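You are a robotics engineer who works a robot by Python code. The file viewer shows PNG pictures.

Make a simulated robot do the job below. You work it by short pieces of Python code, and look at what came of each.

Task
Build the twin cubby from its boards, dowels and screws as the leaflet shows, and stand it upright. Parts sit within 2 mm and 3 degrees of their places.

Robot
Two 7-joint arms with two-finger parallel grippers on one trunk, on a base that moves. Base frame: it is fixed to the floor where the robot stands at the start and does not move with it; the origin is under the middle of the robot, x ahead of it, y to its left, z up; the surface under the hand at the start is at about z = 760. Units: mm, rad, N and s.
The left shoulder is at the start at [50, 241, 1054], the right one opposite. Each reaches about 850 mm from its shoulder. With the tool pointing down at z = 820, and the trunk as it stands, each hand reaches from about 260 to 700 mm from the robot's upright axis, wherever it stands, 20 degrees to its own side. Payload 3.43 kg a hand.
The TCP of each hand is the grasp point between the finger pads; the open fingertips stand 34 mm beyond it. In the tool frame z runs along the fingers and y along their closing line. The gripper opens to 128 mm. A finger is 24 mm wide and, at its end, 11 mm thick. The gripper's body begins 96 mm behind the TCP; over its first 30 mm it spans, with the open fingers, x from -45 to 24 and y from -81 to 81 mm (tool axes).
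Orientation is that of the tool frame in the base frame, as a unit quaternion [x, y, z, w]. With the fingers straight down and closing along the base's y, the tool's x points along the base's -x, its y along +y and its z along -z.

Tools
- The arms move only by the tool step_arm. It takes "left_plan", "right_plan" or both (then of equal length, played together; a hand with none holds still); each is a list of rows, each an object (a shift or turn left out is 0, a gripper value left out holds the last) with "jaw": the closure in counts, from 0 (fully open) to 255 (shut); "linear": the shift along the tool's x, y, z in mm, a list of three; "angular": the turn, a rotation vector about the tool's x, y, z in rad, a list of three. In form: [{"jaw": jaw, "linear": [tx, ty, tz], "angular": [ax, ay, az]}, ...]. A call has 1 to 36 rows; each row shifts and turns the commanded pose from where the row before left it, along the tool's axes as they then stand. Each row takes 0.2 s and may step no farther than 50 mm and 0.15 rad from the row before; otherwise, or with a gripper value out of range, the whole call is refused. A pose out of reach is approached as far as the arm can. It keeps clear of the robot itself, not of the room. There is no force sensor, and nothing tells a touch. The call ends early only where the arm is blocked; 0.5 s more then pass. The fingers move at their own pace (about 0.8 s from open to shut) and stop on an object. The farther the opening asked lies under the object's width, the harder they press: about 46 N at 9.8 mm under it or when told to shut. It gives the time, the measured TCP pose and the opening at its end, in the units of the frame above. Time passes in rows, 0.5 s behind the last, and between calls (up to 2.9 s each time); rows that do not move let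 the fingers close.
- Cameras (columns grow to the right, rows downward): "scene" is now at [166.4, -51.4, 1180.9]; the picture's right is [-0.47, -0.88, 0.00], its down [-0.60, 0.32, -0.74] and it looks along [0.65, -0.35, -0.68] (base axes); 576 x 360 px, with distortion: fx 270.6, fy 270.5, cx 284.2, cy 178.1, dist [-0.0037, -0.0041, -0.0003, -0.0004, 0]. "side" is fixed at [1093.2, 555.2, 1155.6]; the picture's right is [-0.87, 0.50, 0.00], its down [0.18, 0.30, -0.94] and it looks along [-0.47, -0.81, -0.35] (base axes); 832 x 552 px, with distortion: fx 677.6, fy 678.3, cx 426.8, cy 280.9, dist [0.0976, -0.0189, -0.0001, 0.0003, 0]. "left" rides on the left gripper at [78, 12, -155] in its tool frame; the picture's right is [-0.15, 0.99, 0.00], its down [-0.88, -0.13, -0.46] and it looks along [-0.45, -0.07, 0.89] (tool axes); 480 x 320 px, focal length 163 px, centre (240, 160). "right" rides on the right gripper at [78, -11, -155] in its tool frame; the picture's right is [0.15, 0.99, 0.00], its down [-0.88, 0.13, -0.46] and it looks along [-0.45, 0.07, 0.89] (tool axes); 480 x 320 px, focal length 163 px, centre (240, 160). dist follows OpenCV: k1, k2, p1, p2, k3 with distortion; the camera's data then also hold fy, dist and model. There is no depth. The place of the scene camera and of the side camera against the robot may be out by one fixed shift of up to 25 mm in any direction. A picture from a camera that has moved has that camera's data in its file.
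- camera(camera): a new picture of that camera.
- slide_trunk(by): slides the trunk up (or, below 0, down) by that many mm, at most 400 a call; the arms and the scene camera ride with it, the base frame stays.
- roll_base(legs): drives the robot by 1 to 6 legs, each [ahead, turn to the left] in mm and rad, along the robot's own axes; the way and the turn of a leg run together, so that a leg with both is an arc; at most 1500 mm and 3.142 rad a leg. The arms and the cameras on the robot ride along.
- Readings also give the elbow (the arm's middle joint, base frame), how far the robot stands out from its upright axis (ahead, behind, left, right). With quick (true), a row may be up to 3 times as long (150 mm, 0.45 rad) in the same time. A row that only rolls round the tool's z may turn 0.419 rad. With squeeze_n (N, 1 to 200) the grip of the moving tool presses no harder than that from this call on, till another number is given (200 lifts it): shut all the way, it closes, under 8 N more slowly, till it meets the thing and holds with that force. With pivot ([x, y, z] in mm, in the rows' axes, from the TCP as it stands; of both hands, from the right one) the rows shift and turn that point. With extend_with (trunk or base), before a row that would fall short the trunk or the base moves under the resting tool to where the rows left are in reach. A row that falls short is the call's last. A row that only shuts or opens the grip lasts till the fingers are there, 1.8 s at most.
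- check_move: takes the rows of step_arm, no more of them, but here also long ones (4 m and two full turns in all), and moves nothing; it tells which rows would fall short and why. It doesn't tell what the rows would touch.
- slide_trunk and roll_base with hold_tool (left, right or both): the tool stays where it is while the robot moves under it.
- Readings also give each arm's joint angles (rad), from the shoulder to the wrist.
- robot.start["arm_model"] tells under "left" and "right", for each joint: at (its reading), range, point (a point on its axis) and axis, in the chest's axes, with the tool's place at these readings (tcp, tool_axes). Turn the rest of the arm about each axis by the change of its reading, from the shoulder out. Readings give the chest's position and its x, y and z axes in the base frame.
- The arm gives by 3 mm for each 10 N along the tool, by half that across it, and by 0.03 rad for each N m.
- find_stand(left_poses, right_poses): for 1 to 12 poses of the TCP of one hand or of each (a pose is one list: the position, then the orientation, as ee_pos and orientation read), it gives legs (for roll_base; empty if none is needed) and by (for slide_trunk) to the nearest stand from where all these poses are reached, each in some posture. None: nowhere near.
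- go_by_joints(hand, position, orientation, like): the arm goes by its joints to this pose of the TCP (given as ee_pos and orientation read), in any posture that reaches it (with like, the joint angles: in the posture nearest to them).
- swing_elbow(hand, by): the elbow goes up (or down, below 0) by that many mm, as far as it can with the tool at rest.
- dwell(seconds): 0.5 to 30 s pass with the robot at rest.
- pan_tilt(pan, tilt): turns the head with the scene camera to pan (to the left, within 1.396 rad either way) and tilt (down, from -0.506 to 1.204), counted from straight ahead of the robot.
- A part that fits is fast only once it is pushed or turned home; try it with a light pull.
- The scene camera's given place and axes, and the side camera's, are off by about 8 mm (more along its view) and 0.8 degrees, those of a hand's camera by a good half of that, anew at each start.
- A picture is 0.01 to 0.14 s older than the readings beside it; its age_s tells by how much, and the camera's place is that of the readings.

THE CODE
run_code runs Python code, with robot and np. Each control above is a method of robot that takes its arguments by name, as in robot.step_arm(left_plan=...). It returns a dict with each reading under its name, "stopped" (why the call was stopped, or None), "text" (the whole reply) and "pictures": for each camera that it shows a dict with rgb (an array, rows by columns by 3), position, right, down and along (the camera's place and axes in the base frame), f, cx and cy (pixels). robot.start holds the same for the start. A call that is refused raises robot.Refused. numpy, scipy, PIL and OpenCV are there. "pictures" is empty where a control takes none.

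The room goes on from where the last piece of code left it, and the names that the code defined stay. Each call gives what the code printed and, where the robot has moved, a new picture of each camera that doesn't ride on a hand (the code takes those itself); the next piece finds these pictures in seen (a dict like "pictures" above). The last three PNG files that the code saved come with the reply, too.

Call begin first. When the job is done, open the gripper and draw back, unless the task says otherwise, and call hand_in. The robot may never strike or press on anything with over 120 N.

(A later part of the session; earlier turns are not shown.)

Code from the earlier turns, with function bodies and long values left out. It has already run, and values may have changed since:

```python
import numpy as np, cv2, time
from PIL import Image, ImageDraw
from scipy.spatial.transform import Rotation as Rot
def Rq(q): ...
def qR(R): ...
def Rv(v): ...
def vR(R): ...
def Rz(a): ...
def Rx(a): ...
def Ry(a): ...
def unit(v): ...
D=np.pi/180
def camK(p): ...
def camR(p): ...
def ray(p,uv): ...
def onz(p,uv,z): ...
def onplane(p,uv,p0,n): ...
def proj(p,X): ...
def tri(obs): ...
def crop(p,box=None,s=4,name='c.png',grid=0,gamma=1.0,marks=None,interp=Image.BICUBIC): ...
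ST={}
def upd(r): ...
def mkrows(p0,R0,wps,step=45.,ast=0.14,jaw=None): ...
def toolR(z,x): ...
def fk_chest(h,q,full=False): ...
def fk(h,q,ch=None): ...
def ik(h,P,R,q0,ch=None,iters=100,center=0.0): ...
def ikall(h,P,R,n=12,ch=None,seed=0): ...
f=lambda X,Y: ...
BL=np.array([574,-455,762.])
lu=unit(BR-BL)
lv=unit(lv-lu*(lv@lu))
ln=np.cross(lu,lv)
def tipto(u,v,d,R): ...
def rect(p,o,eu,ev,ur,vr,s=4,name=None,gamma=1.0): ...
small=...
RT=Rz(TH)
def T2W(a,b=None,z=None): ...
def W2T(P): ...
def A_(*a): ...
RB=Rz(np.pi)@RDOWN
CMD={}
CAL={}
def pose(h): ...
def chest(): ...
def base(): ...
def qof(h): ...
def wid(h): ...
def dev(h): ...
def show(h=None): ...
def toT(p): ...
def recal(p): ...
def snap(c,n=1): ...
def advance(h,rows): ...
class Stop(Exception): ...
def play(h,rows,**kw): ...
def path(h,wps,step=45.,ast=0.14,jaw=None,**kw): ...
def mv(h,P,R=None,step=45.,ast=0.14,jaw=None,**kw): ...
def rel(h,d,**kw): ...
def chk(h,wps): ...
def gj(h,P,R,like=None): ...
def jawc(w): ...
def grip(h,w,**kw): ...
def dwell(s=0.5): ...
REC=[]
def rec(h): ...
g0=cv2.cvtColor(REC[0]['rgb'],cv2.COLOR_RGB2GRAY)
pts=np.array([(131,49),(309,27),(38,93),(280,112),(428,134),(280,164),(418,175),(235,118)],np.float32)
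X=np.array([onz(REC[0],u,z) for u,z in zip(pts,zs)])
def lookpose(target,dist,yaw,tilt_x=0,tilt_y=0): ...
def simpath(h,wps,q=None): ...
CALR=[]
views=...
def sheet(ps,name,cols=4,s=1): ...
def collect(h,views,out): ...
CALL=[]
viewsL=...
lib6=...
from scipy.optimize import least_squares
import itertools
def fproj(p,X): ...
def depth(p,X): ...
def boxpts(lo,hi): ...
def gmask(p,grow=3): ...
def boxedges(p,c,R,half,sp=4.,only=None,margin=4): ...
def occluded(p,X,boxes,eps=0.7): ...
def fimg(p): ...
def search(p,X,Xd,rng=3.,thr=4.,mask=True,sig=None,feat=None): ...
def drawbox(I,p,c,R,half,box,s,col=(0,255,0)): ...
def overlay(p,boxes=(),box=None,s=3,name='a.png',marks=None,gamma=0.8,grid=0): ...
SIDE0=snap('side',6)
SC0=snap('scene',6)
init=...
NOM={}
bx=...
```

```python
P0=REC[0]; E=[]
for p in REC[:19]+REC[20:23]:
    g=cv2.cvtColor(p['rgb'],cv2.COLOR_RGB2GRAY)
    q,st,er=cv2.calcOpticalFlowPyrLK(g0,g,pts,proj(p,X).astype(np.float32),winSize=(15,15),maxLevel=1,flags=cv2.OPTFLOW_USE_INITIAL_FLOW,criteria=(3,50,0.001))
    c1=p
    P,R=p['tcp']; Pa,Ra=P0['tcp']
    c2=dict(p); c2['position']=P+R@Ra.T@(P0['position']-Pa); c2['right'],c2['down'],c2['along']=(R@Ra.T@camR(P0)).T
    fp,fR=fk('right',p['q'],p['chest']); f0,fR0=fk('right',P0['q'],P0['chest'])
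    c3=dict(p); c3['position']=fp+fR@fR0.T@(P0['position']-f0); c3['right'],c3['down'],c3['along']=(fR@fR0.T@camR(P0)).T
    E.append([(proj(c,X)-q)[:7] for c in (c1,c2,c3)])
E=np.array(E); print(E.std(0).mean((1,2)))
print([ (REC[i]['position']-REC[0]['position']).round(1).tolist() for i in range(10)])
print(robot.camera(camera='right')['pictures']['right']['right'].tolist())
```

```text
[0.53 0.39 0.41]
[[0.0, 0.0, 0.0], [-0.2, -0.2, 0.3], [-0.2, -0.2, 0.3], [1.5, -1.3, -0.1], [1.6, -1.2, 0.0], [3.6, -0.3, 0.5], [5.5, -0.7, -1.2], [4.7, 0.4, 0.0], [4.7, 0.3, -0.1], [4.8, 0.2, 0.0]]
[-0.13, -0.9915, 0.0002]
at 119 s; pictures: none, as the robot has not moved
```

```python
from scipy.sparse import lil_matrix
views_=CALR+CALL+[SIDE0,SC0]
NV=len(views_)
names=['B1','B2','S1','S2']
G=dict(obj=np.array([[548,-40,np.pi/2],[692,286,0],[567,-375,np.pi/2],[526,-630,0]],float),dims=np.array([144,120,80,8,760.]),
       cam=np.zeros((2,10)),dv=np.zeros((NV,6)))
def pack(G): return np.r_[G['obj'].ravel(),G['dims'],G['cam'].ravel(),G['dv'].ravel()]
def unpack(x): return dict(obj=x[:12].reshape(4,3),dims=x[12:17],cam=x[17:37].reshape(2,10),dv=x[37:].reshape(NV,6))
def gboxes(G):
    d=G['dims']; return [(A_(o[0],o[1],d[4]+d[3]),Rz(o[2]),A_(d[0] if i<2 else d[1],d[2],d[3])) for i,o in enumerate(G['obj'])]
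def vcam(G,i):
    p=views_[i]; c=dict(p); dv=G['dv'][i]
    if 'tcp' in p:
        h=p['cam']; k=G['cam'][0 if h=='right' else 1]; P,R=p['tcp']; P=P+dv[:3]; R=Rv(dv[3:]/1000)@R
        c['position']=P+R@(NOM[h][0]+k[:3]); Rc=R@NOM[h][1]@Rv(k[3:6]/1000)
        c['f']=162.7+k[6]; c['cx']=239.5+k[7]; c['cy']=159.5+k[8]; c['dist']=A_(k[9]/1000,0,0,0,0)
    else:
        c['position']=p['raw']['position']+dv[:3]; Rc=Rv(dv[3:]/1000)@camR(p['raw'])
    c['right'],c['down'],c['along']=Rc.T
    return c
for p in views_: fimg(p); p['gm']=gmask(p,4)
rack=(A_(715,-28,790),np.eye(3),A_(38,145,34)); tools=(A_(715,0,860),np.eye(3),A_(20,100,80))
def measure(G,rng):
    M=[]; bx=gboxes(G)
    for i in range(NV):
        c=vcam(G,i); m=[]
        for j,(ce,R,half) in enumerate(bx):
            L,d,sil=boxedges(c,ce,R,half,6.,only=lambda ax,s,sil: sil and ax!=2 and (s[2]>0 or rng<3))
            if not len(L): continue
            X=ce+(L*half)@R.T
            ok,uv,n,b=search(c,X,d@R.T,rng,thr=10)
            ok&=~occluded(c,X,[rack,tools])&(depth(c,X)<(600 if 'tcp' in c else 1400))
            if ok.sum()>2: m.append((j,L[ok],uv[ok],n[ok],np.where(L[ok,2]>0,1.,.5)))
        M.append(m)
    return M
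def resid_view(G,i,M,bx):
    c=vcam(G,i); r=[]
    for j,L,uv,n,w in M[i]:
        ce,R,half=bx[j]; r.append(((fproj(c,ce+(L*half)@R.T)-uv)*n).sum(1)*w)
    return np.concatenate(r) if r else np.zeros(0)
def solve(G,M,fs,it=6):
    x=pack(G); N=len(x)
    sig=np.r_[np.full(12,100.),np.full(5,100.),np.tile([8,8,8,20,20,20,1.0,.5,.5,3],2),np.concatenate([[.7,.7,.7,2,2,2] if 'tcp' in p else [30,30,30,30,30,30] for p in views_])]
    x0=np.r_[x[:17],np.zeros(N-17)]
    for k in range(it):
        H=np.diag(1/sig**2); g=(x-x0)/sig**2; allr=[]
        G=unpack(x); bx=gboxes(G); pert={}
        for a in range(37):
            y=x.copy(); y[a]+=1e-4; Gy=unpack(y); pert[a]=(Gy,gboxes(Gy))
        for i in range(NV):
            r=resid_view(G,i,M,bx); allr.append(r)
            if not len(r): continue
            idx=list(range(37))+list(range(37+6*i,43+6*i)); J=np.zeros((len(r),len(idx)))
            for col,a in enumerate(idx):
                if a<37: Gy,by=pert[a]
                else: y=x.copy(); y[a]+=1e-4; Gy=unpack(y); by=bx
                J[:,col]=(resid_view(Gy,i,M,by)-r)/1e-4
            w=1/(1+(r/fs)**2)/0.6**2
            H[np.ix_(idx,idx)]+=J.T@(J*w[:,None]); g[idx]+=J.T@(w*r)
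        x=x-np.linalg.solve(H,g)
    r=np.concatenate(allr); print('n',len(r),'med|r|',np.median(np.abs(r)).round(3),'inl',(np.abs(r)<.5).mean().round(2))
    return unpack(x),np.sqrt(np.diag(np.linalg.inv(H)))
t0=time.time()
for rng,fs in [(8,2.),(5,1.),(3,.5),(2,.3),(1.5,.25)]:
    M=measure(G,rng); G,sd_=solve(G,M,fs,4)
print(time.time()-t0)
print(G['obj'],G['obj'][:,2]/D,G['dims'],sd_[12:17]); print(G['cam'],sd_[17:27]); print(G['dv'][:-2].std(0),G['dv'][-2:])
```

```text
n 4942 med|r| 0.108 inl 0.89
n 5013 med|r| 0.092 inl 0.9
n 4973 med|r| 0.062 inl 0.95
n 6859 med|r| 0.054 inl 0.97
n 6828 med|r| 0.053 inl 0.98
7.517726421356201
[[ 544.14  -41.75    1.58]
 [ 686.13  289.11    0.01]
 [ 564.3  -373.72    1.57]
 [ 526.31 -624.29    0.02]] [90.79  0.78 90.04  0.93] [143.99 119.91  79.87   7.97 759.26] [0.19 0.19 0.11 0.1  0.64]
[[-0.97 -2.02  6.33 -1.77 -5.77  1.75 -0.24 -0.04  0.32 -0.38]
 [-3.46  5.2   1.3   4.17 -3.75  1.6  -0.28  0.06  0.15  0.3 ]] [0.57 0.53 1.05 1.3  0.84 1.19 0.37 0.23 0.26 0.4 ]
[0.33 0.35 0.41 0.91 0.68 1.  ] [[-18.25 -39.91 -49.76 -17.19  54.27  13.87]
 [ -3.64  -4.43   9.64  -1.72  13.04   8.77]]
at 119 s; pictures: none, as the robot has not moved
```

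```python
bx=gboxes(G)
def corner(j,s): ce,R,h=bx[j]; return ce+R@(h*np.array(s))
obs=[(corner(1,(1,1,1)),(370,523)),(corner(1,(-1,1,1)),(674,468.5)),(corner(1,(-1,-1,1)),(591,386.5)),(corner(1,(1,-1,1)),(342.5,421.5)),
     (corner(0,(1,1,1)),(609,339)),(corner(0,(1,-1,1)),(495.5,353)),(corner(0,(-1,1,1)),(525,270)),(corner(2,(1,1,1)),(501,258)),(corner(3,(-1,1,1)),(489,214))]
def rs(x):
    G['dv'][-2]=x; c=vcam(G,NV-2); return np.concatenate([fproj(c,X)-uv for X,uv in obs])
s=least_squares(rs,np.zeros(6)); print(s.x,s.fun.round(1)); G['dv'][-2]=s.x
for rng,fs in [(2,.3),(1.5,.25)]:
    M=measure(G,rng); G,sd_=solve(G,M,fs,4)
print(G['obj'],G['dims'],G['cam'],G['dv'][-2:],sd_[-12:])
for i,h in enumerate(['right','left']):
    k=G['cam'][i]; CAL[h]=dict(t=NOM[h][0]+k[:3],R=NOM[h][1]@Rv(k[3:6]/1000),f=162.7+k[6],cx=239.5+k[7],cy=159.5+k[8],dist=A_(k[9]/1000,0,0,0,0))
c=vcam(G,NV-2); CAL['side']=dict(t=c['position'],R=camR(c))
c=vcam(G,NV-1); R0=camR(SC0['raw']); CAL['scene']=dict(t=R0.T@(c['position']-SC0['raw']['position']),R=R0.T@camR(c))
print(CAL)
ZT=G['dims'][4]
# compare pose sources
for h,ps,off in (('right',CALR,0),('left',CALL,len(CALR))):
    e1=[];e2=[];e3=[]
    for i,p in enumerate(ps):
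        dv=G['dv'][off+i]; P,R=p['tcp']; Pt=P+dv[:3]; Rt_=Rv(dv[3:]/1000)@R
        R2=camR(p['raw'])@NOM[h][1].T; P2=p['raw']['position']-R2@NOM[h][0]
        P3,R3=fk(h,p['q'],(A_(0,0,1112.5),Rz(0.006)))
        e1.append(np.r_[P-Pt,1000*vR(R@Rt_.T)]);e2.append(np.r_[P2-Pt,1000*vR(R2@Rt_.T)]);e3.append(np.r_[P3-Pt,1000*vR(R3@Rt_.T)])
    print(h,np.std(e1,0),np.std(e2,0),np.std(e3,0),np.mean(e3,0))
ims=[]
for p in (CALR[4],CALL[3]):
    recal(p); P,R=p['tcp']
    fb=[(P+R@A_(0,s*(64+5.5),0),R,A_(12,5.5,34)) for s in(-1,1)]
    ims.append(np.array(overlay(p,fb,(140,110,340,200),7,None,gamma=0.6)))
Image.fromarray(np.vstack(ims)).save('a.png')
overlay(recal(SIDE0),gboxes(G),(130,150,730,552),2.4,'b.png');
```

```text
[-1.08 -0.79 11.04  0.55 -5.59 -4.46] [-0.  -0.2  0.1  0.2 -0.2 -0.8  0.1  0.1  0.5  0.5 -0.1  0.8 -0.6 -0.8 -0.1  0.   0.3  0.2]
n 6952 med|r| 0.052 inl 0.98
n 6928 med|r| 0.051 inl 0.99
[[ 544.12  -41.73    1.58]
 [ 686.13  289.12    0.01]
 [ 564.32 -373.68    1.57]
 [ 526.35 -624.21    0.02]] [144.   119.93  79.87   7.92 759.27] [[-0.97 -2.03  6.41 -1.73 -5.77  1.63 -0.24 -0.04  0.3  -0.41]
 [-3.51  5.17  1.4   4.07 -3.67  1.6  -0.31  0.07  0.16  0.21]] [[-1.72 -1.89  9.04 -0.17 -4.12 -3.27]
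 [-3.57 -4.42  9.6  -1.72 13.12  8.8 ]] [1.88 1.45 1.56 1.07 1.28 1.45 0.98 1.   1.17 0.86 1.75 1.42]
{'right': {'t': array([  75.98,  -13.84, -148.47]), 'R': array([[ 0.14, -0.88, -0.45],
       [ 0.99,  0.13,  0.06],
       [ 0.  , -0.46,  0.89]]), 'f': np.float64(162.45552080312757), 'cx': np.float64(239.4602077847056), 'cy': np.float64(159.80142336929313), 'dist': array([-0.,  0.,  0.,  0.,  0.])}, 'left': {'t': array([  74.15,   16.49, -154.04]), 'R': array([[-0.15, -0.88, -0.45],
       [ 0.99, -0.13, -0.07],
       [ 0.  , -0.45,  0.89]]), 'f': np.float64(162.39402392658633), 'cx': np.float64(239.56917195157052), 'cy': np.float64(159.65823613555992), 'dist': array([0., 0., 0., 0., 0.])}, 'side': {'t': array([ 894.63,  834.7 , 1164.64]), 'R': array([[-0.97,  0.09, -0.23],
       [ 0.24,  0.34, -0.91],
       [-0.  , -0.94, -0.35]])}, 'scene': {'t': array([ 4.4 , -4.11, -9.39]), 'R': array([[ 1.  ,  0.01, -0.  ],
       [-0.01,  1.  ,  0.01],
       [ 0.01, -0.01,  1.  ]])}}
right [0.33 0.39 0.49 0.8  0.42 0.95] [0.49 0.74 0.66 1.21 1.09 0.72] [0.38 0.54 1.31 1.47 1.13 0.86] [ 0.    0.41  0.94 -0.5   0.26  0.96]
left [0.34 0.33 0.3  1.01 0.84 1.  ] [0.68 0.56 0.79 1.29 1.08 0.79] [0.33 0.31 0.68 1.2  0.96 1.01] [-0.31  0.15  1.1  -0.07 -0.5  -0.2 ]
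at 119 s; pictures: a.png, b.png
```

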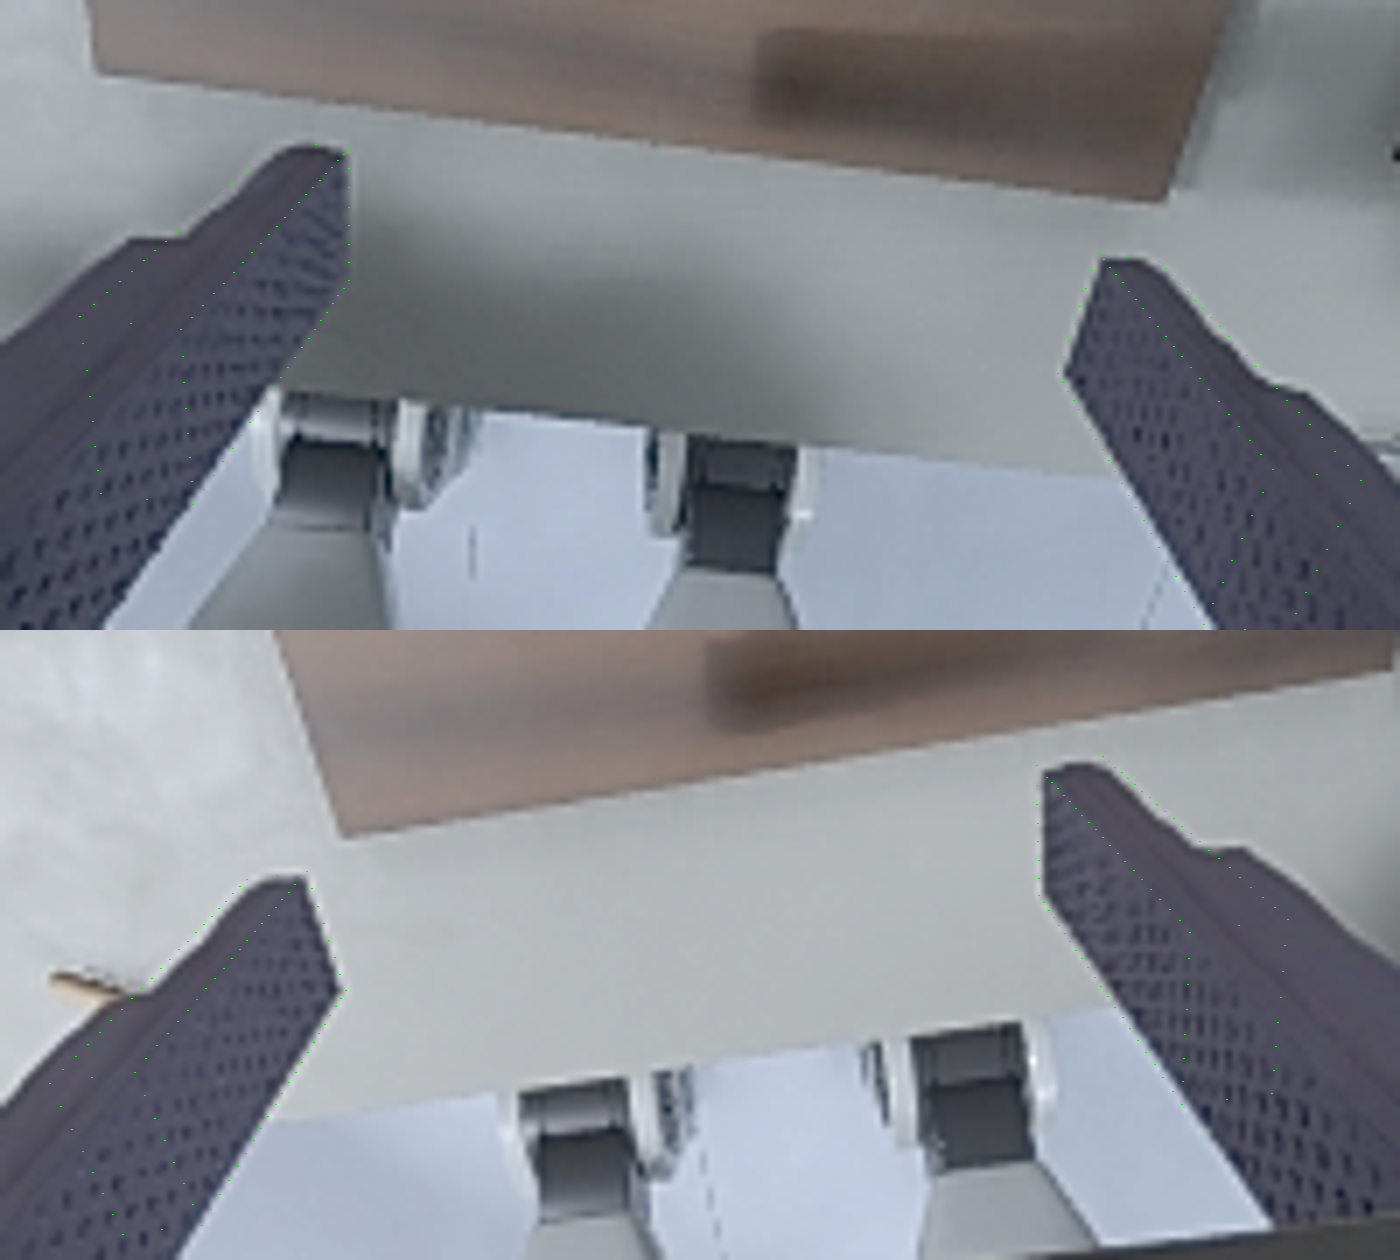

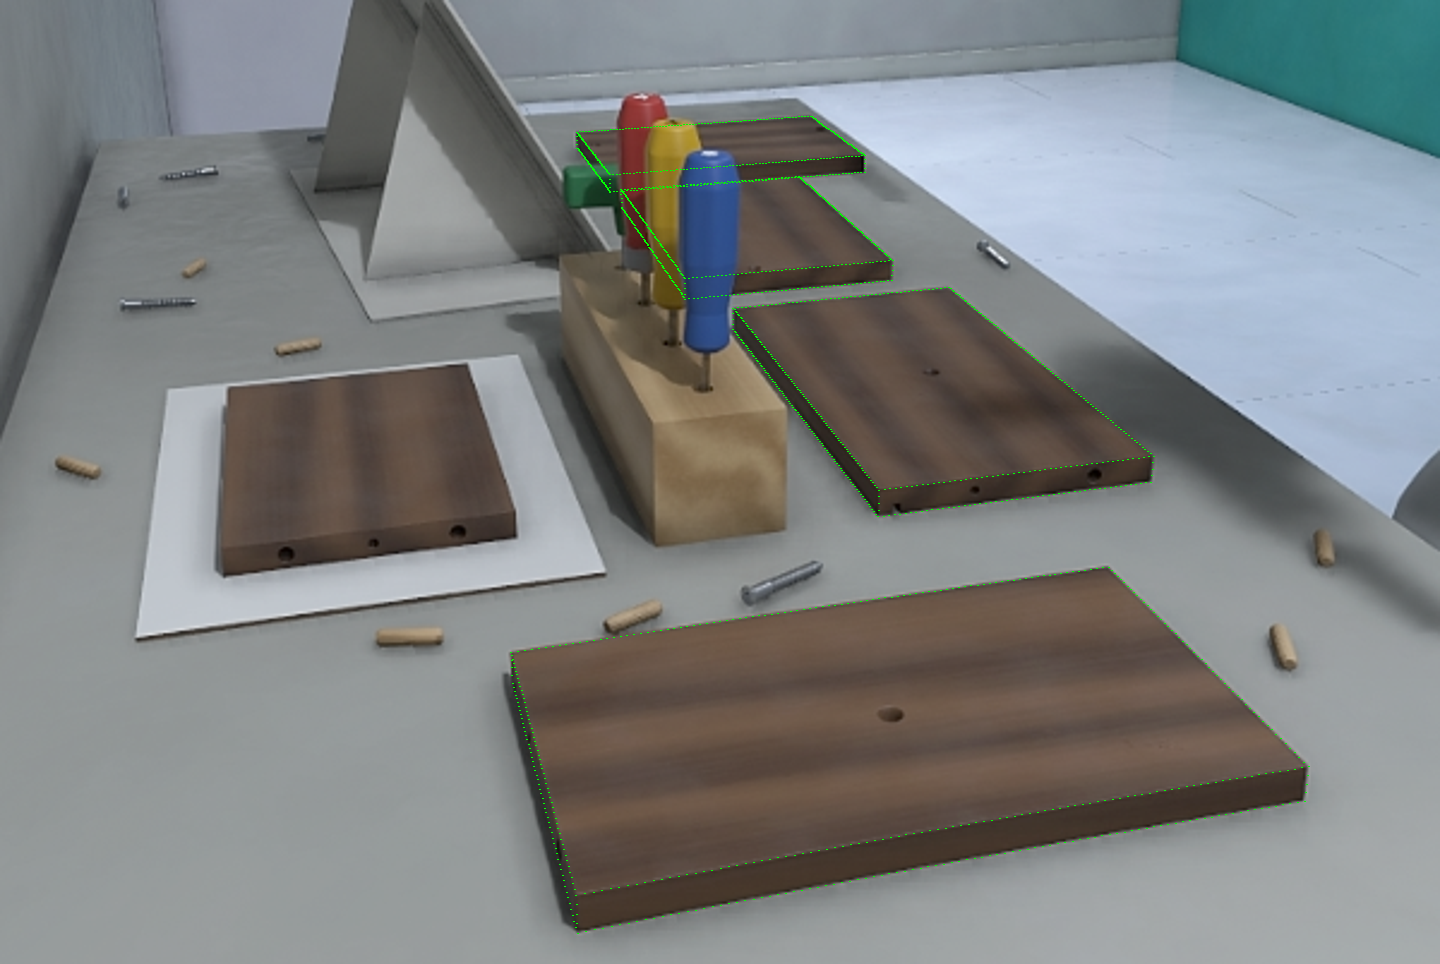

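```python
def fingerM(i,c):
    P,R=views_[i]['tcp']; dv=G['dv'][i]; P=P+dv[:3]; R=Rv(dv[3:]/1000)@R; w=c['w']/2
    L=[];d=[]
    for s in(-1,1):
        for z in np.arange(-20,31,8): L.append((-12,s*w,z)); d.append((0,0,1))
        for x in np.arange(-8,9,4): L.append((x,s*w,34)); d.append((1,0,0))
    L=np.array(L,float); d=np.array(d,float)
    ok,uv,n,b=search(c,P+L@R.T,d@R.T,2,thr=15,mask=False)
    return L,ok,uv,n,((fproj(c,P+L@R.T)-uv)*n).sum(1)
for h,rg in (('right',range(len(CALR))),('left',range(len(CALR),NV-2))):
    rr=[np.where(m[1],m[4],np.nan) for m in (fingerM(i,vcam(G,i)) for i in rg)]
    print(h,np.nanmedian(rr,0))
def fitbox(ps,c,R,half,dof='xyr',fitdims=(),rngs=(5,3,2,1.5),only=None,occ=(),thr=8,sp=4.,prior=None,verbose=True,margin=4):
    """dof: x,y,z shifts; p,q,r turns about frame axes. prior: (sig_mm,sig_rad)"""
    c=np.array(c,float); half=np.array(half,float); idx=['xyzpqr'.index(k) for k in dof]; nd=len(idx)
    only=only or (lambda ax,s,sil: sil)
    def mk(x):
        v=np.zeros(6); v[idx]=x[:nd]; h=half.copy(); h[list(fitdims)]+=x[nd:]
        return c+v[:3],Rv(v[3:]/100)@R,h
    x=np.zeros(nd+len(fitdims)); pr=prior or (30.,0.3)
    sg=np.r_[[pr[0] if i<3 else pr[1]*100 for i in idx],[30.]*len(fitdims)]
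    for rng in rngs:
        ce,Rr,h=mk(x); M=[]
        for p in ps:
            L,d,sil=boxedges(p,ce,Rr,h,sp,only,margin)
            if not len(L): continue
            X=ce+(L*h)@Rr.T; ok,uv,n,b=search(p,X,d@Rr.T,rng,thr)
            if len(occ): ok&=~occluded(p,X,occ)
            M.append((p,L[ok],uv[ok],n[ok]))
        def res(x):
            ce,Rr,h=mk(x)
            return np.concatenate([((fproj(p,ce+(L*h)@Rr.T)-uv)*n).sum(1) for p,L,uv,n in M]+[x/sg*0.5])
        s=least_squares(res,x,loss='cauchy',f_scale=max(0.25,rng/4)); x=s.x
    r=s.fun[:-len(x)]
    if verbose:
        sd=np.sqrt(np.diag(np.linalg.pinv(s.jac.T@s.jac)))*0.5
        print('fitbox n',len(r),'med %.2f inl %.2f'%(np.median(np.abs(r)),(np.abs(r)<.6).mean()),'dx',x.round(1),'sd',sd.round(1))
    return mk(x)
VC=[vcam(G,i) for i in range(NV)]
sd=VC[-2]
q=onz(sd,[(224,311),(324,301.5),(344,363),(222,378)],779); print(q)
DIV=fitbox(VC[:-1],A_(*q.mean(0)[:2],771),Rz(np.pi/2),(104,72,8),'xyr',(0,1),only=lambda ax,s,sil: sil and ax!=2 and s[2]>0,occ=[rack,tools]); print(DIV[0],vR(DIV[1])/D,DIV[2])
q=onz(sd,[(199,312),(345.5,297.5),(381,388),(186,415)],763); print(q)
BACK=fitbox(VC[:-1],A_(*q.mean(0)[:2],761.3),Rz(np.pi/2),(149,109,1.5),'xyr',(0,1),only=lambda ax,s,sil: ax!=2 and s[2]>0,occ=[rack,tools,DIV]); print(BACK[0],vR(BACK[1])/D,BACK[2])
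bx=gboxes(G)
def rectg(p,o,eu,ev,ur,vr,s=6,name=None,gamma=0.6,grid=10):
    im=rect(p,o,eu,ev,ur,vr,s,None,gamma); I=Image.fromarray(im); d=ImageDraw.Draw(I)
    for u in range(int(np.ceil(ur[0]/grid))*grid,int(ur[1]),grid):
        X=(u-ur[0])*s; d.line([X,0,X,6],fill=(255,255,0)); d.text((X+2,5),str(u),fill=(255,255,0))
    for v in range(int(np.ceil(vr[0]/grid))*grid,int(vr[1]),grid):
        Y=(vr[1]-v)*s; d.line([0,Y,6,Y],fill=(255,255,0)); d.text((8,Y-5),str(v),fill=(255,255,0))
    if name: I.save(name)
    return np.array(I)
ims=[]
for (ce,R,h) in (bx[0],DIV,bx[2]):
    ims.append(rectg(sd,ce+R[:,0]*h[0],R[:,1],R[:,2],(-88,88),(-14,14),8,gamma=0.5))
Image.fromarray(np.vstack(ims)).save('a.png')
```

```text
right [ 0.48  0.55  0.64  0.46  0.5   0.54  0.48  0.11  0.21  0.13  0.16  0.15 -1.05 -0.97 -0.99 -0.91 -0.99 -0.84 -0.81 -0.94 -0.86 -0.86 -0.94 -0.93]
left [ 0.52  0.46  0.49  0.53  0.5   0.51  0.48  0.63  0.63  0.66  0.66  0.58 -0.87 -0.87 -0.93 -0.87 -0.79 -0.81 -0.71 -0.76 -0.82 -0.85 -0.92 -0.91]
[[ 958.44 -118.87  779.  ]
 [ 815.54 -118.32  779.  ]
 [ 812.9    87.63  779.  ]
 [ 955.16   88.09  779.  ]]
fitbox n 328 med 0.15 inl 0.92 dx [-0.9 -2.   1.2 -0.8 -0.9] sd [0.1 0.2 0.2 0.2 0.1]
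[884.59 -17.39 771.  ] [ 0.   0.  90.7] [103.17  71.06   8.  ]
[[ 996.7  -164.05  763.  ]
 [ 777.56 -165.98  763.  ]
 [ 775.47  131.54  763.  ]
 [ 992.73  133.74  763.  ]]
fitbox n 729 med 0.22 inl 0.89 dx [-0.6 -1.8  1.3  0.7  0.2] sd [0.1 0.1 0.1 0.1 0.1]
[885.04 -17.95 761.3 ] [ 0.    0.   90.72] [149.73 109.17   1.5 ]
at 119 s; pictures: a.png
```

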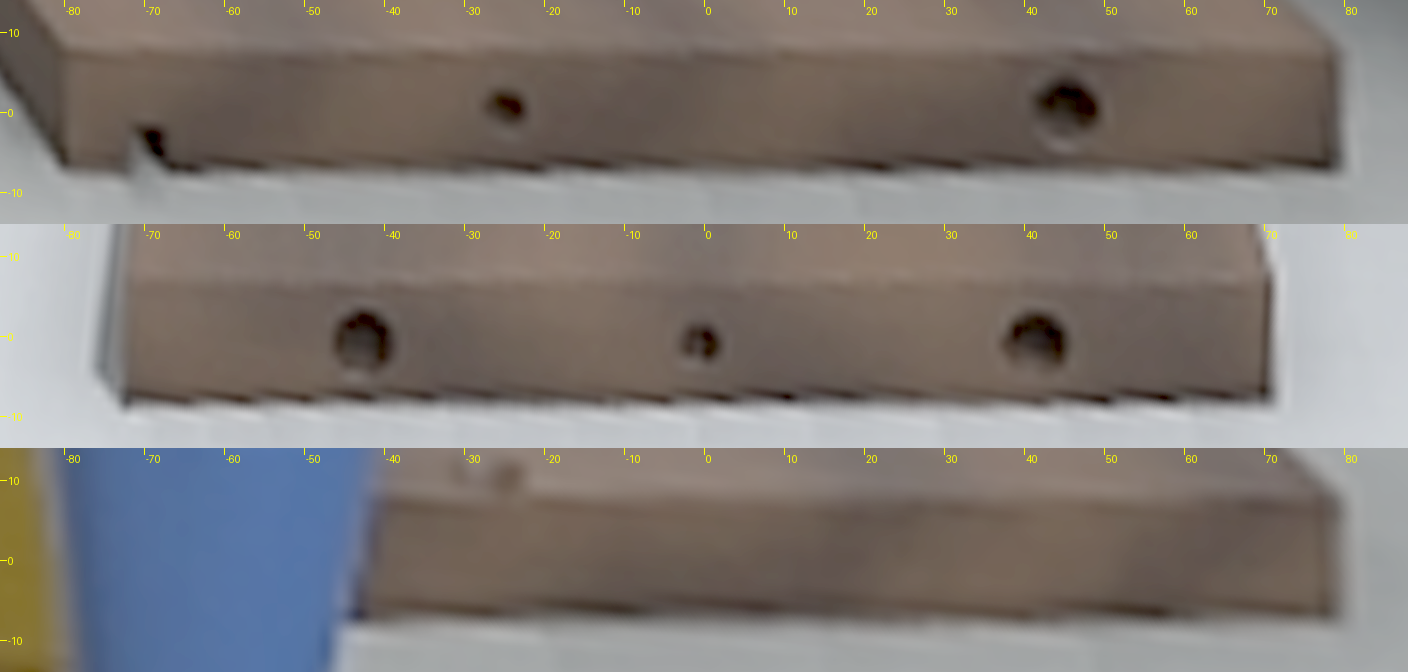

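```python
def stand(left=None,right=None):
    kw={}
    for h,ps in(('left',left),('right',right)):
        if ps: kw[h+'_poses']=[[float(x) for x in list(T2W(P))+list(qR(RT@R))] for P,R in ps]
    r=robot.find_stand(**kw); 
    if r['legs'] is None: return None
    a,b,t=base()
    for d,w in r['legs']:
        if abs(w)<1e-6: a+=d*np.cos(t); b+=d*np.sin(t)
        else: a+=d/w*(np.sin(t+w)-np.sin(t)); b+=-d/w*(np.cos(t+w)-np.cos(t))
        t+=w
    return (round(a),round(b),round(t/D)),r['by']
for a in (700,750,800,850,900,950,1000): print(a,stand(left=[(A_(a,200,800),RB)],right=[(A_(a,-200,800),RB)]),stand(left=[(A_(a,200,800),RB)]))
SM={k:onz(recal(SIDE0),uv,763.5) for k,uv in small.items()}
for k,v in SM.items(): print(k,v.round(0))
for k in ['d5','s3','d7','d6']:
    for yaw in(0,-0.6):
        R=Rz(yaw)@RB@Ry(45*D); P=SM[k]-R[:,2]*30+[0,0,10]
        print(k,yaw,stand(left=[(P,R)]),stand(right=[(P,R)]))
R=toolR([-0.35,-0.75,-0.55],[0.3,0.3,-1]); 
R=Rz(-np.pi/2)@RB@Ry(25*D)
print(chk('left',[(A_(330,330,900),R)]))
mv('left',A_(330,330,900),R); p=snap('left'); show('left')
crop(p,None,2.5,'a.png',grid=20,gamma=0.7); pbody=p
```

```text
700 ((225, 3, 0), 0.0) ((225, 3, 0), 0.0)
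750 ((225, 3, 0), 0.0) ((225, 3, 0), 0.0)
800 ((225, 3, 0), 0.0) ((150, 3, -30), 0.0)
850 None ((150, 78, -60), -200.0)
900 None ((150, 78, -60), -200.0)
950 None ((149, 228, -90), 0.0)
1000 None None
d1 [420. 196. 764.]
d2 [491. 273. 764.]
d3 [769. 178. 764.]
d4 [873. 168. 764.]
d5 [1037.  -61.  764.]
d6 [ 918. -217.  764.]
d7 [ 991. -405.  764.]
s1 [692. 164. 764.]
s2 [ 389. -283.  764.]
s3 [1011. -328.  764.]
s4 [1056. -614.  764.]
s5 [1005. -688.  764.]
s6 [ 891. -787.  764.]
d5 0 ((150, 3, -60), -200.0) ((150, 3, 60), -200.0)
d5 -0.6 ((150, 3, -60), -200.0) ((150, 78, 60), -200.0)
s3 0 ((152, -222, -60), -200.0) ((151, -147, 30), -100.0)
s3 -0.6 ((152, -222, -60), -200.0) ((151, -73, 60), -200.0)
d7 0 ((151, -147, -90), 0.0) ((151, -147, 30), -100.0)
d7 -0.6 ((152, -222, -60), -200.0) ((151, -73, 60), -200.0)
d6 0 ((228, -372, 0), 0.0) ((225, 3, 0), 0.0)
d6 -0.6 ((151, -147, -30), -100.0) ((150, 3, 30), 0.0)
every row is in reach
left p [330.7 330.4 902.1] x [-0.   -0.91  0.42] z [ 0.   -0.42 -0.91] w 127.8 q [ 2.11  1.62 -2.09  2.1  -1.19  1.4  -1.12] elb [  54.  553. 1104.] dev [0.7 0.4 2.1] [-3. -3. -0.]mrad
at 122 s; pictures: scene, side, a.png
```

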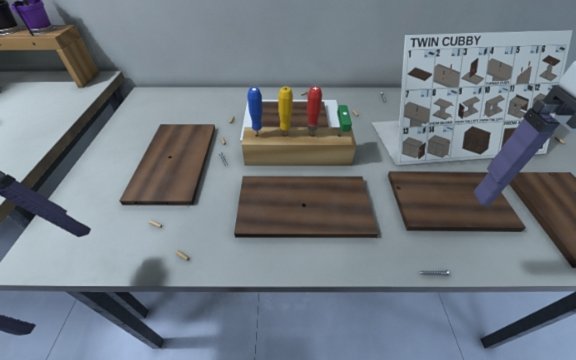

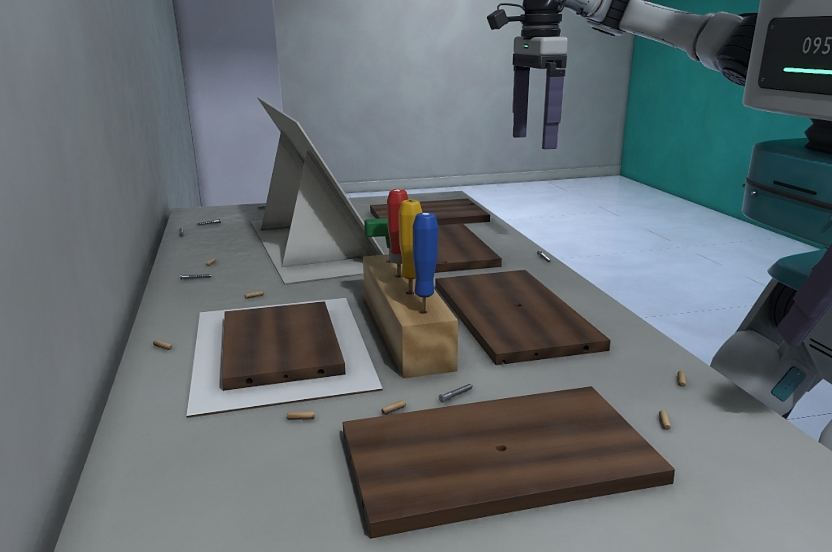

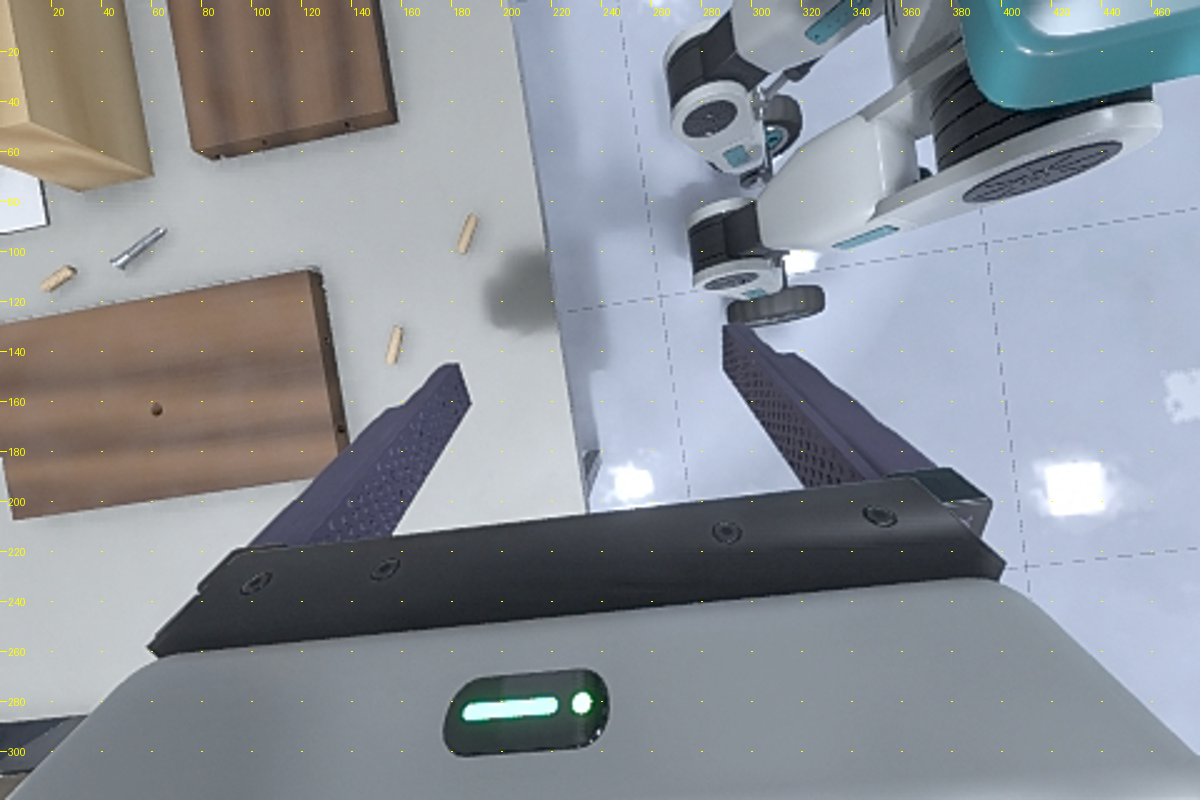

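```python
lib7 = r'''
ZT=759.5
def handboxes(h,P,R,w):
    cy=-12 if h=='right' else 12; w=w/2
    bx=[((-12,w,0),(12,w+11,34)),((-12,-w-11,0),(12,-w,34)),((-12,w,-96),(12,w+18,0)),((-12,-w-18,-96),(12,-w,0)),
        ((-24,-max(w+18,72),-155),(24,max(w+18,72),-96)),((-58,-24,-165),(-20,24,-112)),((-42,-42,-280),(42,42,-150)),((40,cy-22,-190),(104,cy+22,-142))]
    return [(P+R@((A_(*lo)+A_(*hi))/2),R,(A_(*hi)-A_(*lo))/2) for lo,hi in bx]
def surfpts(b,sp=12):
    c,R,h=b; ax=[np.linspace(-x,x,max(2,int(2*x/sp)+1)) for x in h]
    g=np.stack(np.meshgrid(*ax,indexing='ij'),-1).reshape(-1,3); g=g[(np.abs(np.abs(g)-h)<1e-6).any(1)]
    return c+g@R.T
def sdbox(X,b):
    c,R,h=b; q=np.abs((X-c)@R)-h
    return np.linalg.norm(np.maximum(q,0),axis=1)+np.minimum(q.max(1),0)
OBS={}
HELD={'left':[],'right':[]}   # boxes in the tool frame
PN=['tip+','tip-','fing+','fing-','body','box','wrist','cam']
def clear(h,wps,w=None,skip=(),other=True,start=None,lim=15):
    p0,R0=start or CMD[h]; w=wid(h) if w is None else w
    bs=handboxes(h,np.zeros(3),np.eye(3),w)+HELD[h]; pl=[surfpts(b) for b in bs]; L=np.concatenate(pl)
    lab=np.concatenate([[ (PN+['held']*9)[i]]*len(p) for i,p in enumerate(pl)])
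    ob={k:v for k,v in OBS.items() if k not in skip}
    if other:
        o='left' if h=='right' else 'right'; Po,Ro=pose(o)
        for i,b in enumerate(handboxes(o,Po,Ro,wid(o))): ob[o+'_'+PN[i]]=b
        for i,b in enumerate(HELD[o]): ob[o+'_held%d'%i]=(Po+Ro@b[0],Ro@b[1],b[2])
    best={}
    for k,(P,R) in enumerate(wps):
        R=R0 if R is None else R; P=np.array(P,float); v=vR(R0.T@R)
        n=max(1,int(np.ceil(max(np.linalg.norm(P-p0)/15,np.linalg.norm(v)/0.08))))
        for i in range(1,n+1):
            X=p0+(P-p0)*i/n+L@(R0@Rv(v*i/n)).T
            for nm,b in ob.items():
                d=sdbox(X,b); j=d.argmin()
                if d[j]<best.get(nm,(lim,))[0]: best[nm]=(round(float(d[j]),1),str(lab[j]),k)
        p0,R0=P,R
    return best
def go(h,wps,mind=8,skip=(),w=None,**kw):
    """checked path in free air"""
    R0=CMD[h][1]; ww=[]
    for P,R in wps: R0=R0 if R is None else R; ww.append((np.array(P,float),R0))
    c=clear(h,ww,w=w,skip=skip,lim=mind)
    if c: raise Stop('too near: %s'%c)
    t=chk(h,ww)
    if 'every row' not in t: raise Stop(t)
    return path(h,ww,**kw)
def settle(h,P,R=None,tol=0.6,n=4,rtol=0.004,gain=0.8):
    """closed loop on the readings, free air only"""
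    P=np.array(P,float)
    for i in range(n):
        p,Rm=pose(h); e=P-p; er=vR(R@Rm.T) if R is not None else np.zeros(3)
        if np.linalg.norm(e)<tol and np.linalg.norm(er)<rtol: break
        mv(h,CMD[h][0]+e*gain,Rv(er*gain)@CMD[h][1])
    return P-pose(h)[0]
def fixcmd(b0,c0):
    b1=base(); Rr=Rz(b1[2]-b0[2]); dz=chest()[0][2]-c0
    for h in CMD: CMD[h]=pose(h)
def drive(legs,**kw):
    r=upd(robot.roll_base(legs=[[float(a),float(b)] for a,b in legs],**kw))
    for h in ('left','right'): CMD[h]=pose(h)
    print('base',base().round(3),r['stopped'] or ''); return r
def trunk(by,**kw):
    r=upd(robot.slide_trunk(by=float(by),**kw))
    for h in ('left','right'): CMD[h]=pose(h)
    print('chest z',ST['chest position'][2],r['stopped'] or ''); return r
'''
open('lib7.py','w').write(lib7); exec(lib7)
sd=recal(SIDE0); sc=recal(SC0)
print('rack',onz(sd,[(403,376.5),(456.5,370)],ZT),tri([(sd,(456.5,319)),(sc,(243.5,143))]),tri([(sd,(362.5,256)),(sc,(352,126))]))
for nm,u1,u2 in [('blue',(425,214),(254.5,88.5)),('yellow',(409.5,200),(285.5,88)),('red',(397.5,189.5),(315.5,88))]:
    print(nm,tri([(sd,u1),(sc,u2)]))
print('edge',onz(pbody,[(205,5),(234,200)],ZT),onz(VC[2],[(0.5,119.5),(440,171.5),(479,125)],ZT),onz(VC[len(CALR)+14],[(122,175),(42,5),(479,125)],ZT))
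s=snap('side'); 
overlay(s,handboxes('right',*pose('right'),wid('right')),(450,0,620,170),6,'a.png',gamma=0.6)
crop(VC[6],(330,0,480,180),5,'b.png',grid=20,gamma=0.7);
```

```text
rack [[742.93 104.32 759.5 ]
 [674.07 104.7  759.5 ]] (array([675.3 , 101.77, 829.71]), [array([-1.04, -1.02]), array([-0.36,  0.65])]) (array([ 748.23, -168.87,  830.17]), [array([-0.53, -0.78]), array([-0.24,  0.54])])
blue (array([705.28,  67.75, 955.22]), [array([-0.41, -0.63]), array([-0.13,  0.41])])
yellow (array([708.79,   1.45, 956.1 ]), [array([0.01, 0.01]), array([ 0.  , -0.01])])
red (array([711.05, -62.78, 955.64]), [array([0.04, 0.07]), array([ 0.02, -0.05])])
edge [[362.13  36.2  759.5 ]
 [358.11 413.34 759.5 ]] [[ 356.65  451.23  759.5 ]
 [ 380.25 -852.32  759.5 ]
 [ 531.58 -853.94  759.5 ]] [[ 360.02  540.2   759.5 ]
 [ 784.27  546.5   759.5 ]
 [ 368.43 -478.51  759.5 ]]
at 122 s; pictures: a.png, b.png
```

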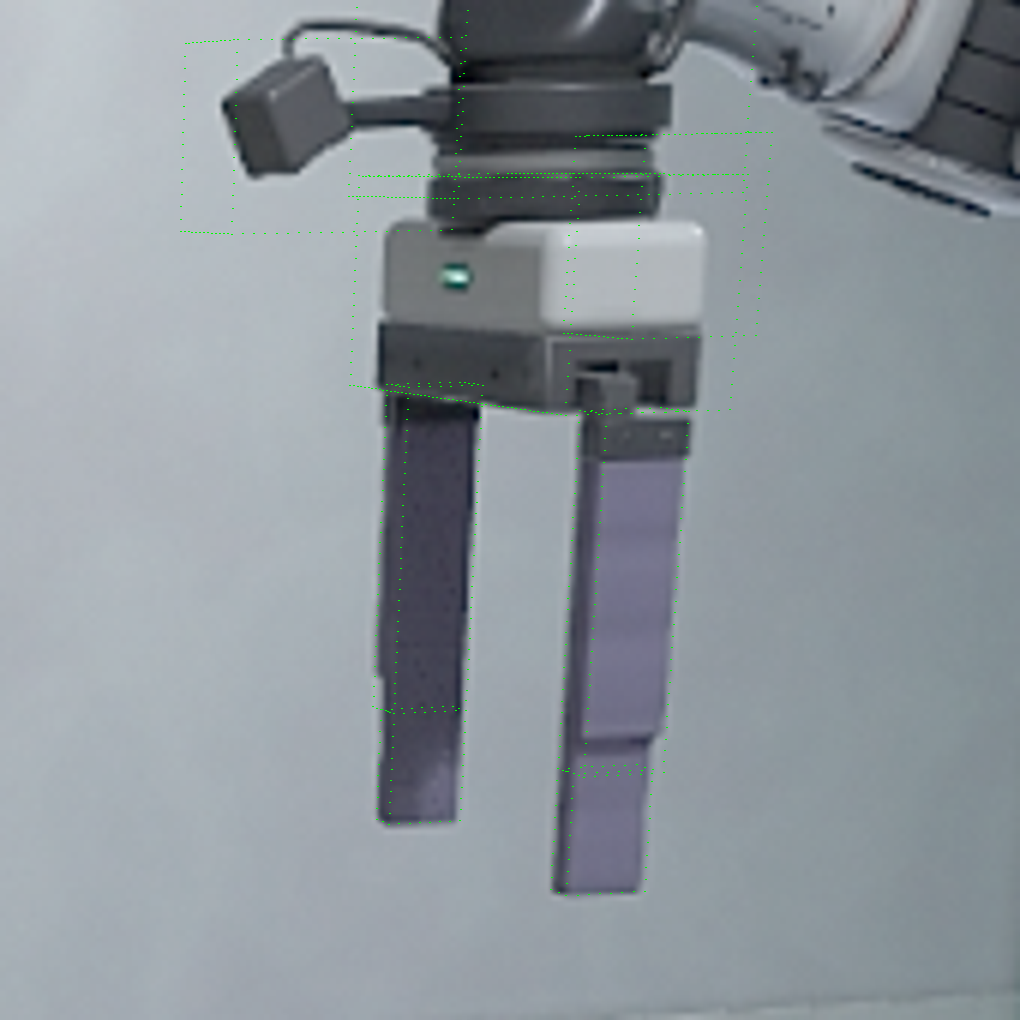

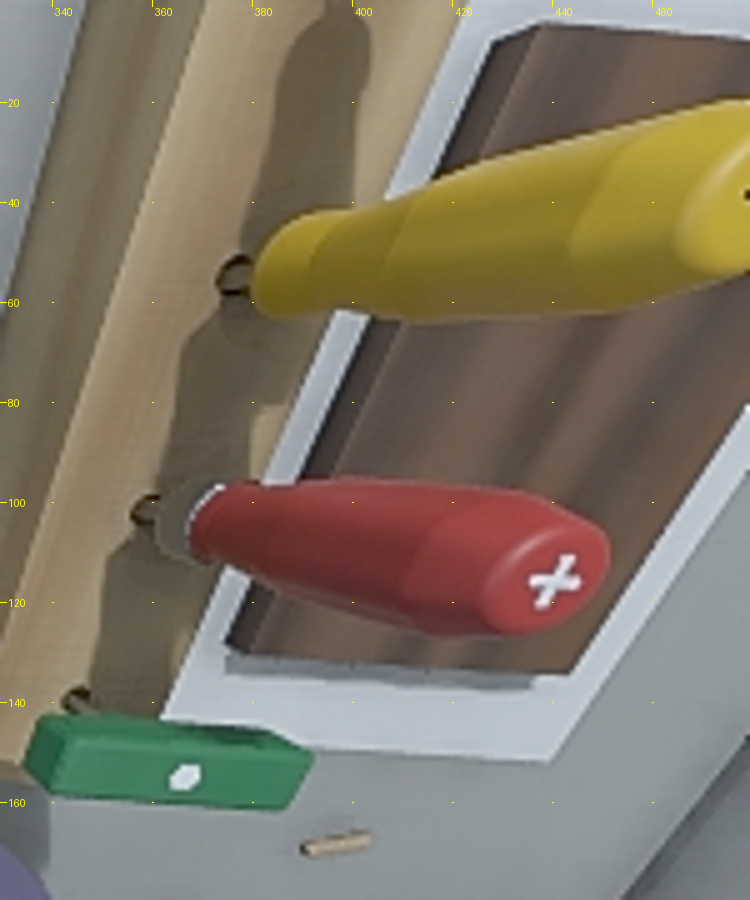

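```python
TY=0.72*D; RY=Rz(TY)
def aedge(b): return 362.5-0.0125*b
OBS.clear()
OBS['table']=(A_(aedge(-155)+375,-150,ZT-15),RY,A_(375,698,15))
OBS['wall']=(A_(1170,0,1000),RY,A_(50,2000,1000))
OBS['rack']=(A_(711,-32,795),RY,A_(35,138,35))
OBS['blue']=(A_(706,67,893),RY,A_(17,17,63)); OBS['yellow']=(A_(709,1,893),RY,A_(17,17,63)); OBS['red']=(A_(711,-63,893),RY,A_(17,17,63)); OBS['green']=(A_(712,-128,860),RY,A_(50,12,30))
lo=W2T(BL)+W2T(ln)*6; Lu,Lv,Ln=W2T(lu),W2T(lv),W2T(ln)
OBS['leaflet']=(lo+Lu*220+Lv*150-Ln*3,np.c_[Lu,Lv,Ln],A_(225,155,5))
hb=unit(np.r_[Lv[:2],0]); OBS['leafstand']=(lo+Lu*220+hb*145+[0,0,70],np.c_[Lu,hb,[0,0,1]],A_(170,50,75))
bx=gboxes(G)
for k,b in zip(['B1','B2','S1','S2'],bx): OBS[k]=(A_(b[0][0],b[0][1],ZT+8),b[1],b[2].round(0))
OBS['DIV']=(A_(*DIV[0][:2],ZT+11),DIV[1],A_(104,72,8)); OBS['BACK']=(A_(*BACK[0][:2],ZT+1.5),BACK[1],A_(149.5,109,1.5))
OBS['bench']=(A_(800,1000,745),RY,A_(330,380,30))
go('left',[(A_(380,380,1000),Rz(-0.8)@RB)])
Rp=RY@RB@Ry(20*D)
def cornerP(R,c,x=-12): return np.array(c,float)-R[:,0]*x-R[:,2]*34
P1=cornerP(Rp,(641,-42,ZT+5))
go('right',[(P1-Rp[:,2]*110+[-20,0,0],Rp),(P1-Rp[:,2]*30,Rp)],mind=5)
print(settle('right',P1-Rp[:,2]*30,Rp))
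print(clear('right',[(P1,Rp)]))
rel('right',Rp[:,2]*30,step=15); show('right')
d=A_(-(641-473.4),-2,0)
path('right',[(CMD['right'][0]+d*0.15,None)],step=6); show('right')
path('right',[(CMD['right'][0]+d*0.75,None)],step=12); show('right')
s=snap('side'); p=snap('right')
b=fitbox([s,p],OBS['B1'][0]+[-138,0,0],OBS['B1'][1],OBS['B1'][2],rngs=(8,5,3,2)); print(b[0],vR(b[1])/D)
overlay(p,[b],s=2)
```

```text
[ 1.3  -0.97  0.04]
{'B1': (12.0, 'tip+', 0), 'table': (5.0, 'tip+', 0), 'rack': (12.6, 'tip+', 0), 'yellow': (13.8, 'cam', 0), 'red': (14.1, 'cam', 0)}
right p [642.1 -42.2 801.6] x [0.94 0.01 0.34] z [ 0.34  0.   -0.94] w 127.8 q [ 1.59  0.1  -1.95  1.   -1.65  1.06  0.98] elb [ 361. -251. 1110.] dev [ 0.3  0.5 -1.3] [ 1.  6. -1.]mrad
right p [618.9 -42.1 805.7] x [0.94 0.01 0.35] z [ 0.35  0.01 -0.94] w 127.8 q [ 1.62  0.15 -1.99  1.17 -1.69  1.03  1.11] elb [ 362. -269. 1124.] dev [2.2 0.9 2.8] [ 3. -6.  1.]mrad
right p [494.1 -43.2 804.5] x [0.94 0.01 0.35] z [ 0.35  0.   -0.94] w 127.8 q [ 1.74  0.29 -2.05  1.76 -1.88  1.09  1.59] elb [ 352. -310. 1158.] dev [3.1 1.4 1.6] [ 1. -6.  1.]mrad
fitbox n 229 med 0.22 inl 0.89 dx [ 7.3 -1.6 -0.3] sd [0.1 0.2 0.1]
[413.42 -43.34 767.5 ] [ 0.   0.  90.6]
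at 133 s; pictures: scene, side, a.png
```

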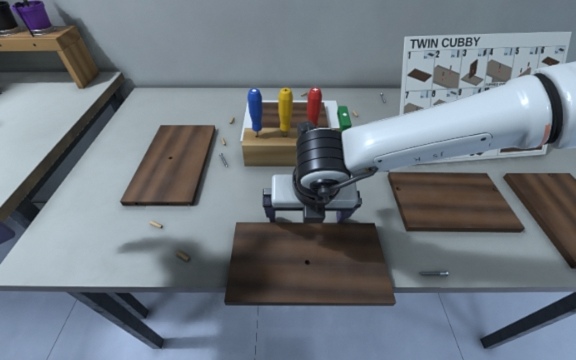

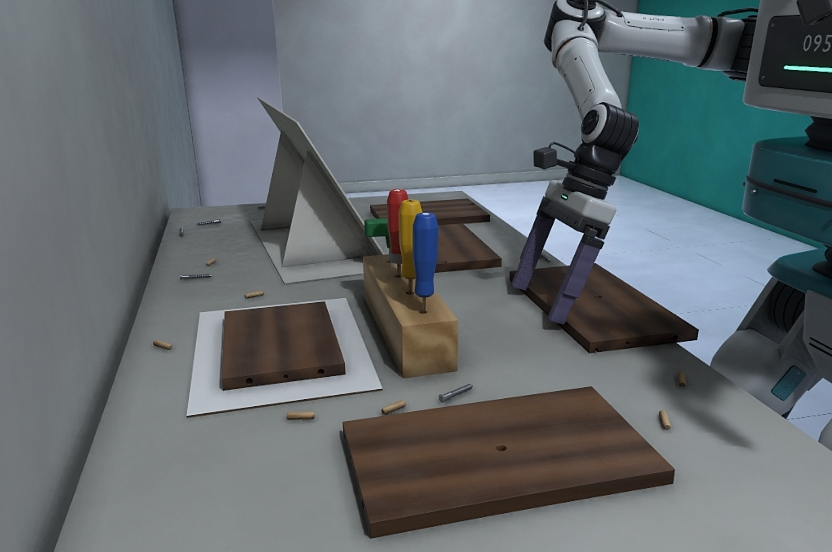

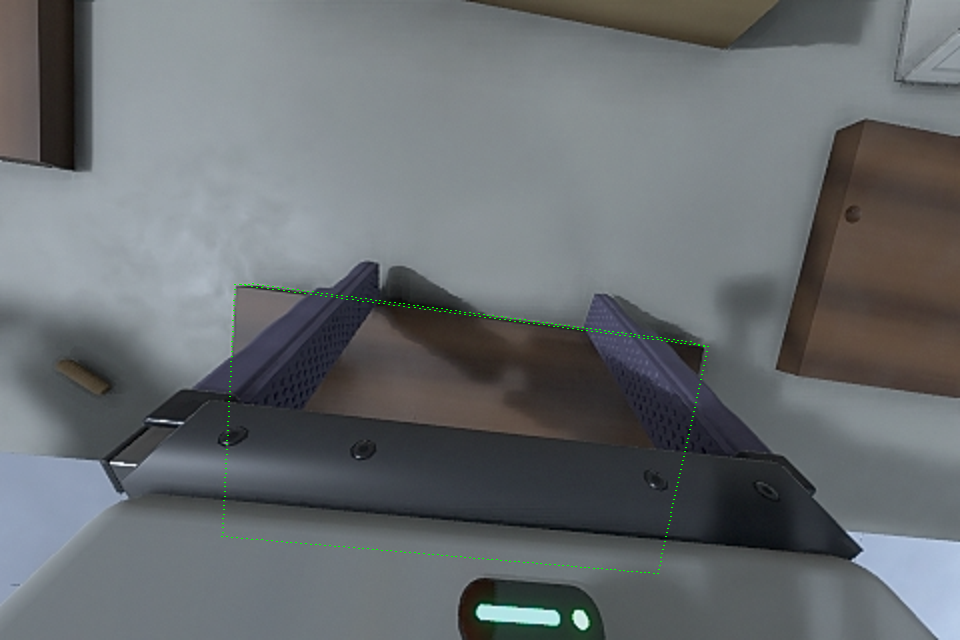

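```python
rel('right',(-24,-0.3,0),step=8)
rel('right',(6,0,0)); go('right',[(CMD['right'][0]+[10,0,120],None)],skip=['B1'],mind=2)
s=snap('side'); sc=snap('scene')
b=fitbox([s],b[0]+[-24,0,0],b[1],b[2]); print(b[0],vR(b[1])/D); OBS['B1']=b
drive([(-260,0)]); show()
RH=lambda roll,yaw=0,pitch=0: Rz(yaw)@RY@Ry(pitch)@toolR([1,0,0],[0,0,1])@Rz(roll)
Pg=A_(b[0][0]-80+16,b[0][1],ZT+8)
for roll in(-np.pi/2,0,np.pi/2):
    print(roll,RH(roll)[:,0])
    for o in ikall('right',Pg,RH(roll))[:4]: print('  ',o[0],round(o[2],2),o[3].round(0))
```

```text
fitbox n 220 med 0.16 inl 1.00 dx [-1.4  0.6  0.1] sd [0.1 0.2 0.2]
[388.02 -42.75 767.5 ] [ 0.    0.   90.69]
base [-259.21   -0.19   -0.  ] 
left p [ 127.4  373.3 1002.7] x [ 0.69 -0.72 -0.  ] z [ 0.    0.01 -1.  ] w 127.8 q [ 2.29  1.28 -2.    1.94 -1.3   1.75 -0.17] elb [-123.  529. 1180.] dev [0. 0. 0.] [0. 0. 0.]mrad
right p [225.4 -50.5 924.4] x [0.94 0.   0.34] z [ 0.34  0.   -0.94] w 127.8 q [ 1.94  0.36 -1.89  1.84 -1.64  1.26  1.49] elb [  72. -332. 1215.] dev [0. 0. 0.] [0. 0. 0.]mrad
t 137.9 base [-259.21   -0.19   -0.  ] chestz 1117.0 stopped None
-1.5707963267948966 [-0.01  1.    0.  ]
   [ 0.29  0.13 -0.94  1.37  1.77  0.86  0.16] 0.53 [-108. -267.  824.]
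   [ 0.77  0.26 -1.67  1.37 -0.86 -1.32 -2.73] 0.27 [   3. -304.  897.]
   [-0.01 -0.32 -0.25  1.37  0.85  0.32  0.42] 0.08 [-192. -140.  824.]
   [ 0.09 -0.09 -0.55  1.37 -1.74 -0.55 -2.99] 0.02 [-164. -204.  812.]
0 [0. 0. 1.]
   [ 0.27  0.12 -0.91  1.37  1.75  0.84  1.73] 0.52 [-112. -263.  822.]
   [ 0.24  0.09 -0.85  1.37 -1.44 -0.79 -1.42] 0.49 [-122. -255.  818.]
1.5707963267948966 [ 0.01 -1.    0.  ]
   [ 0.71  0.26 -1.58  1.37 -0.92 -1.27  0.37] 0.66 [  -9. -305.  886.]
   [ 0.37  0.18 -1.06  1.37 -1.28 -0.95  0.19] 0.58 [ -88. -281.  833.]
   [ 0.18  0.03 -0.74  1.37 -1.53 -0.71  0.14] 0.43 [-138. -239.  814.]
   [ 0.01 -0.26 -0.34  1.37  1.05  0.38 -2.85] 0.15 [-186. -158.  819.]
at 138 s; pictures: scene, side
```

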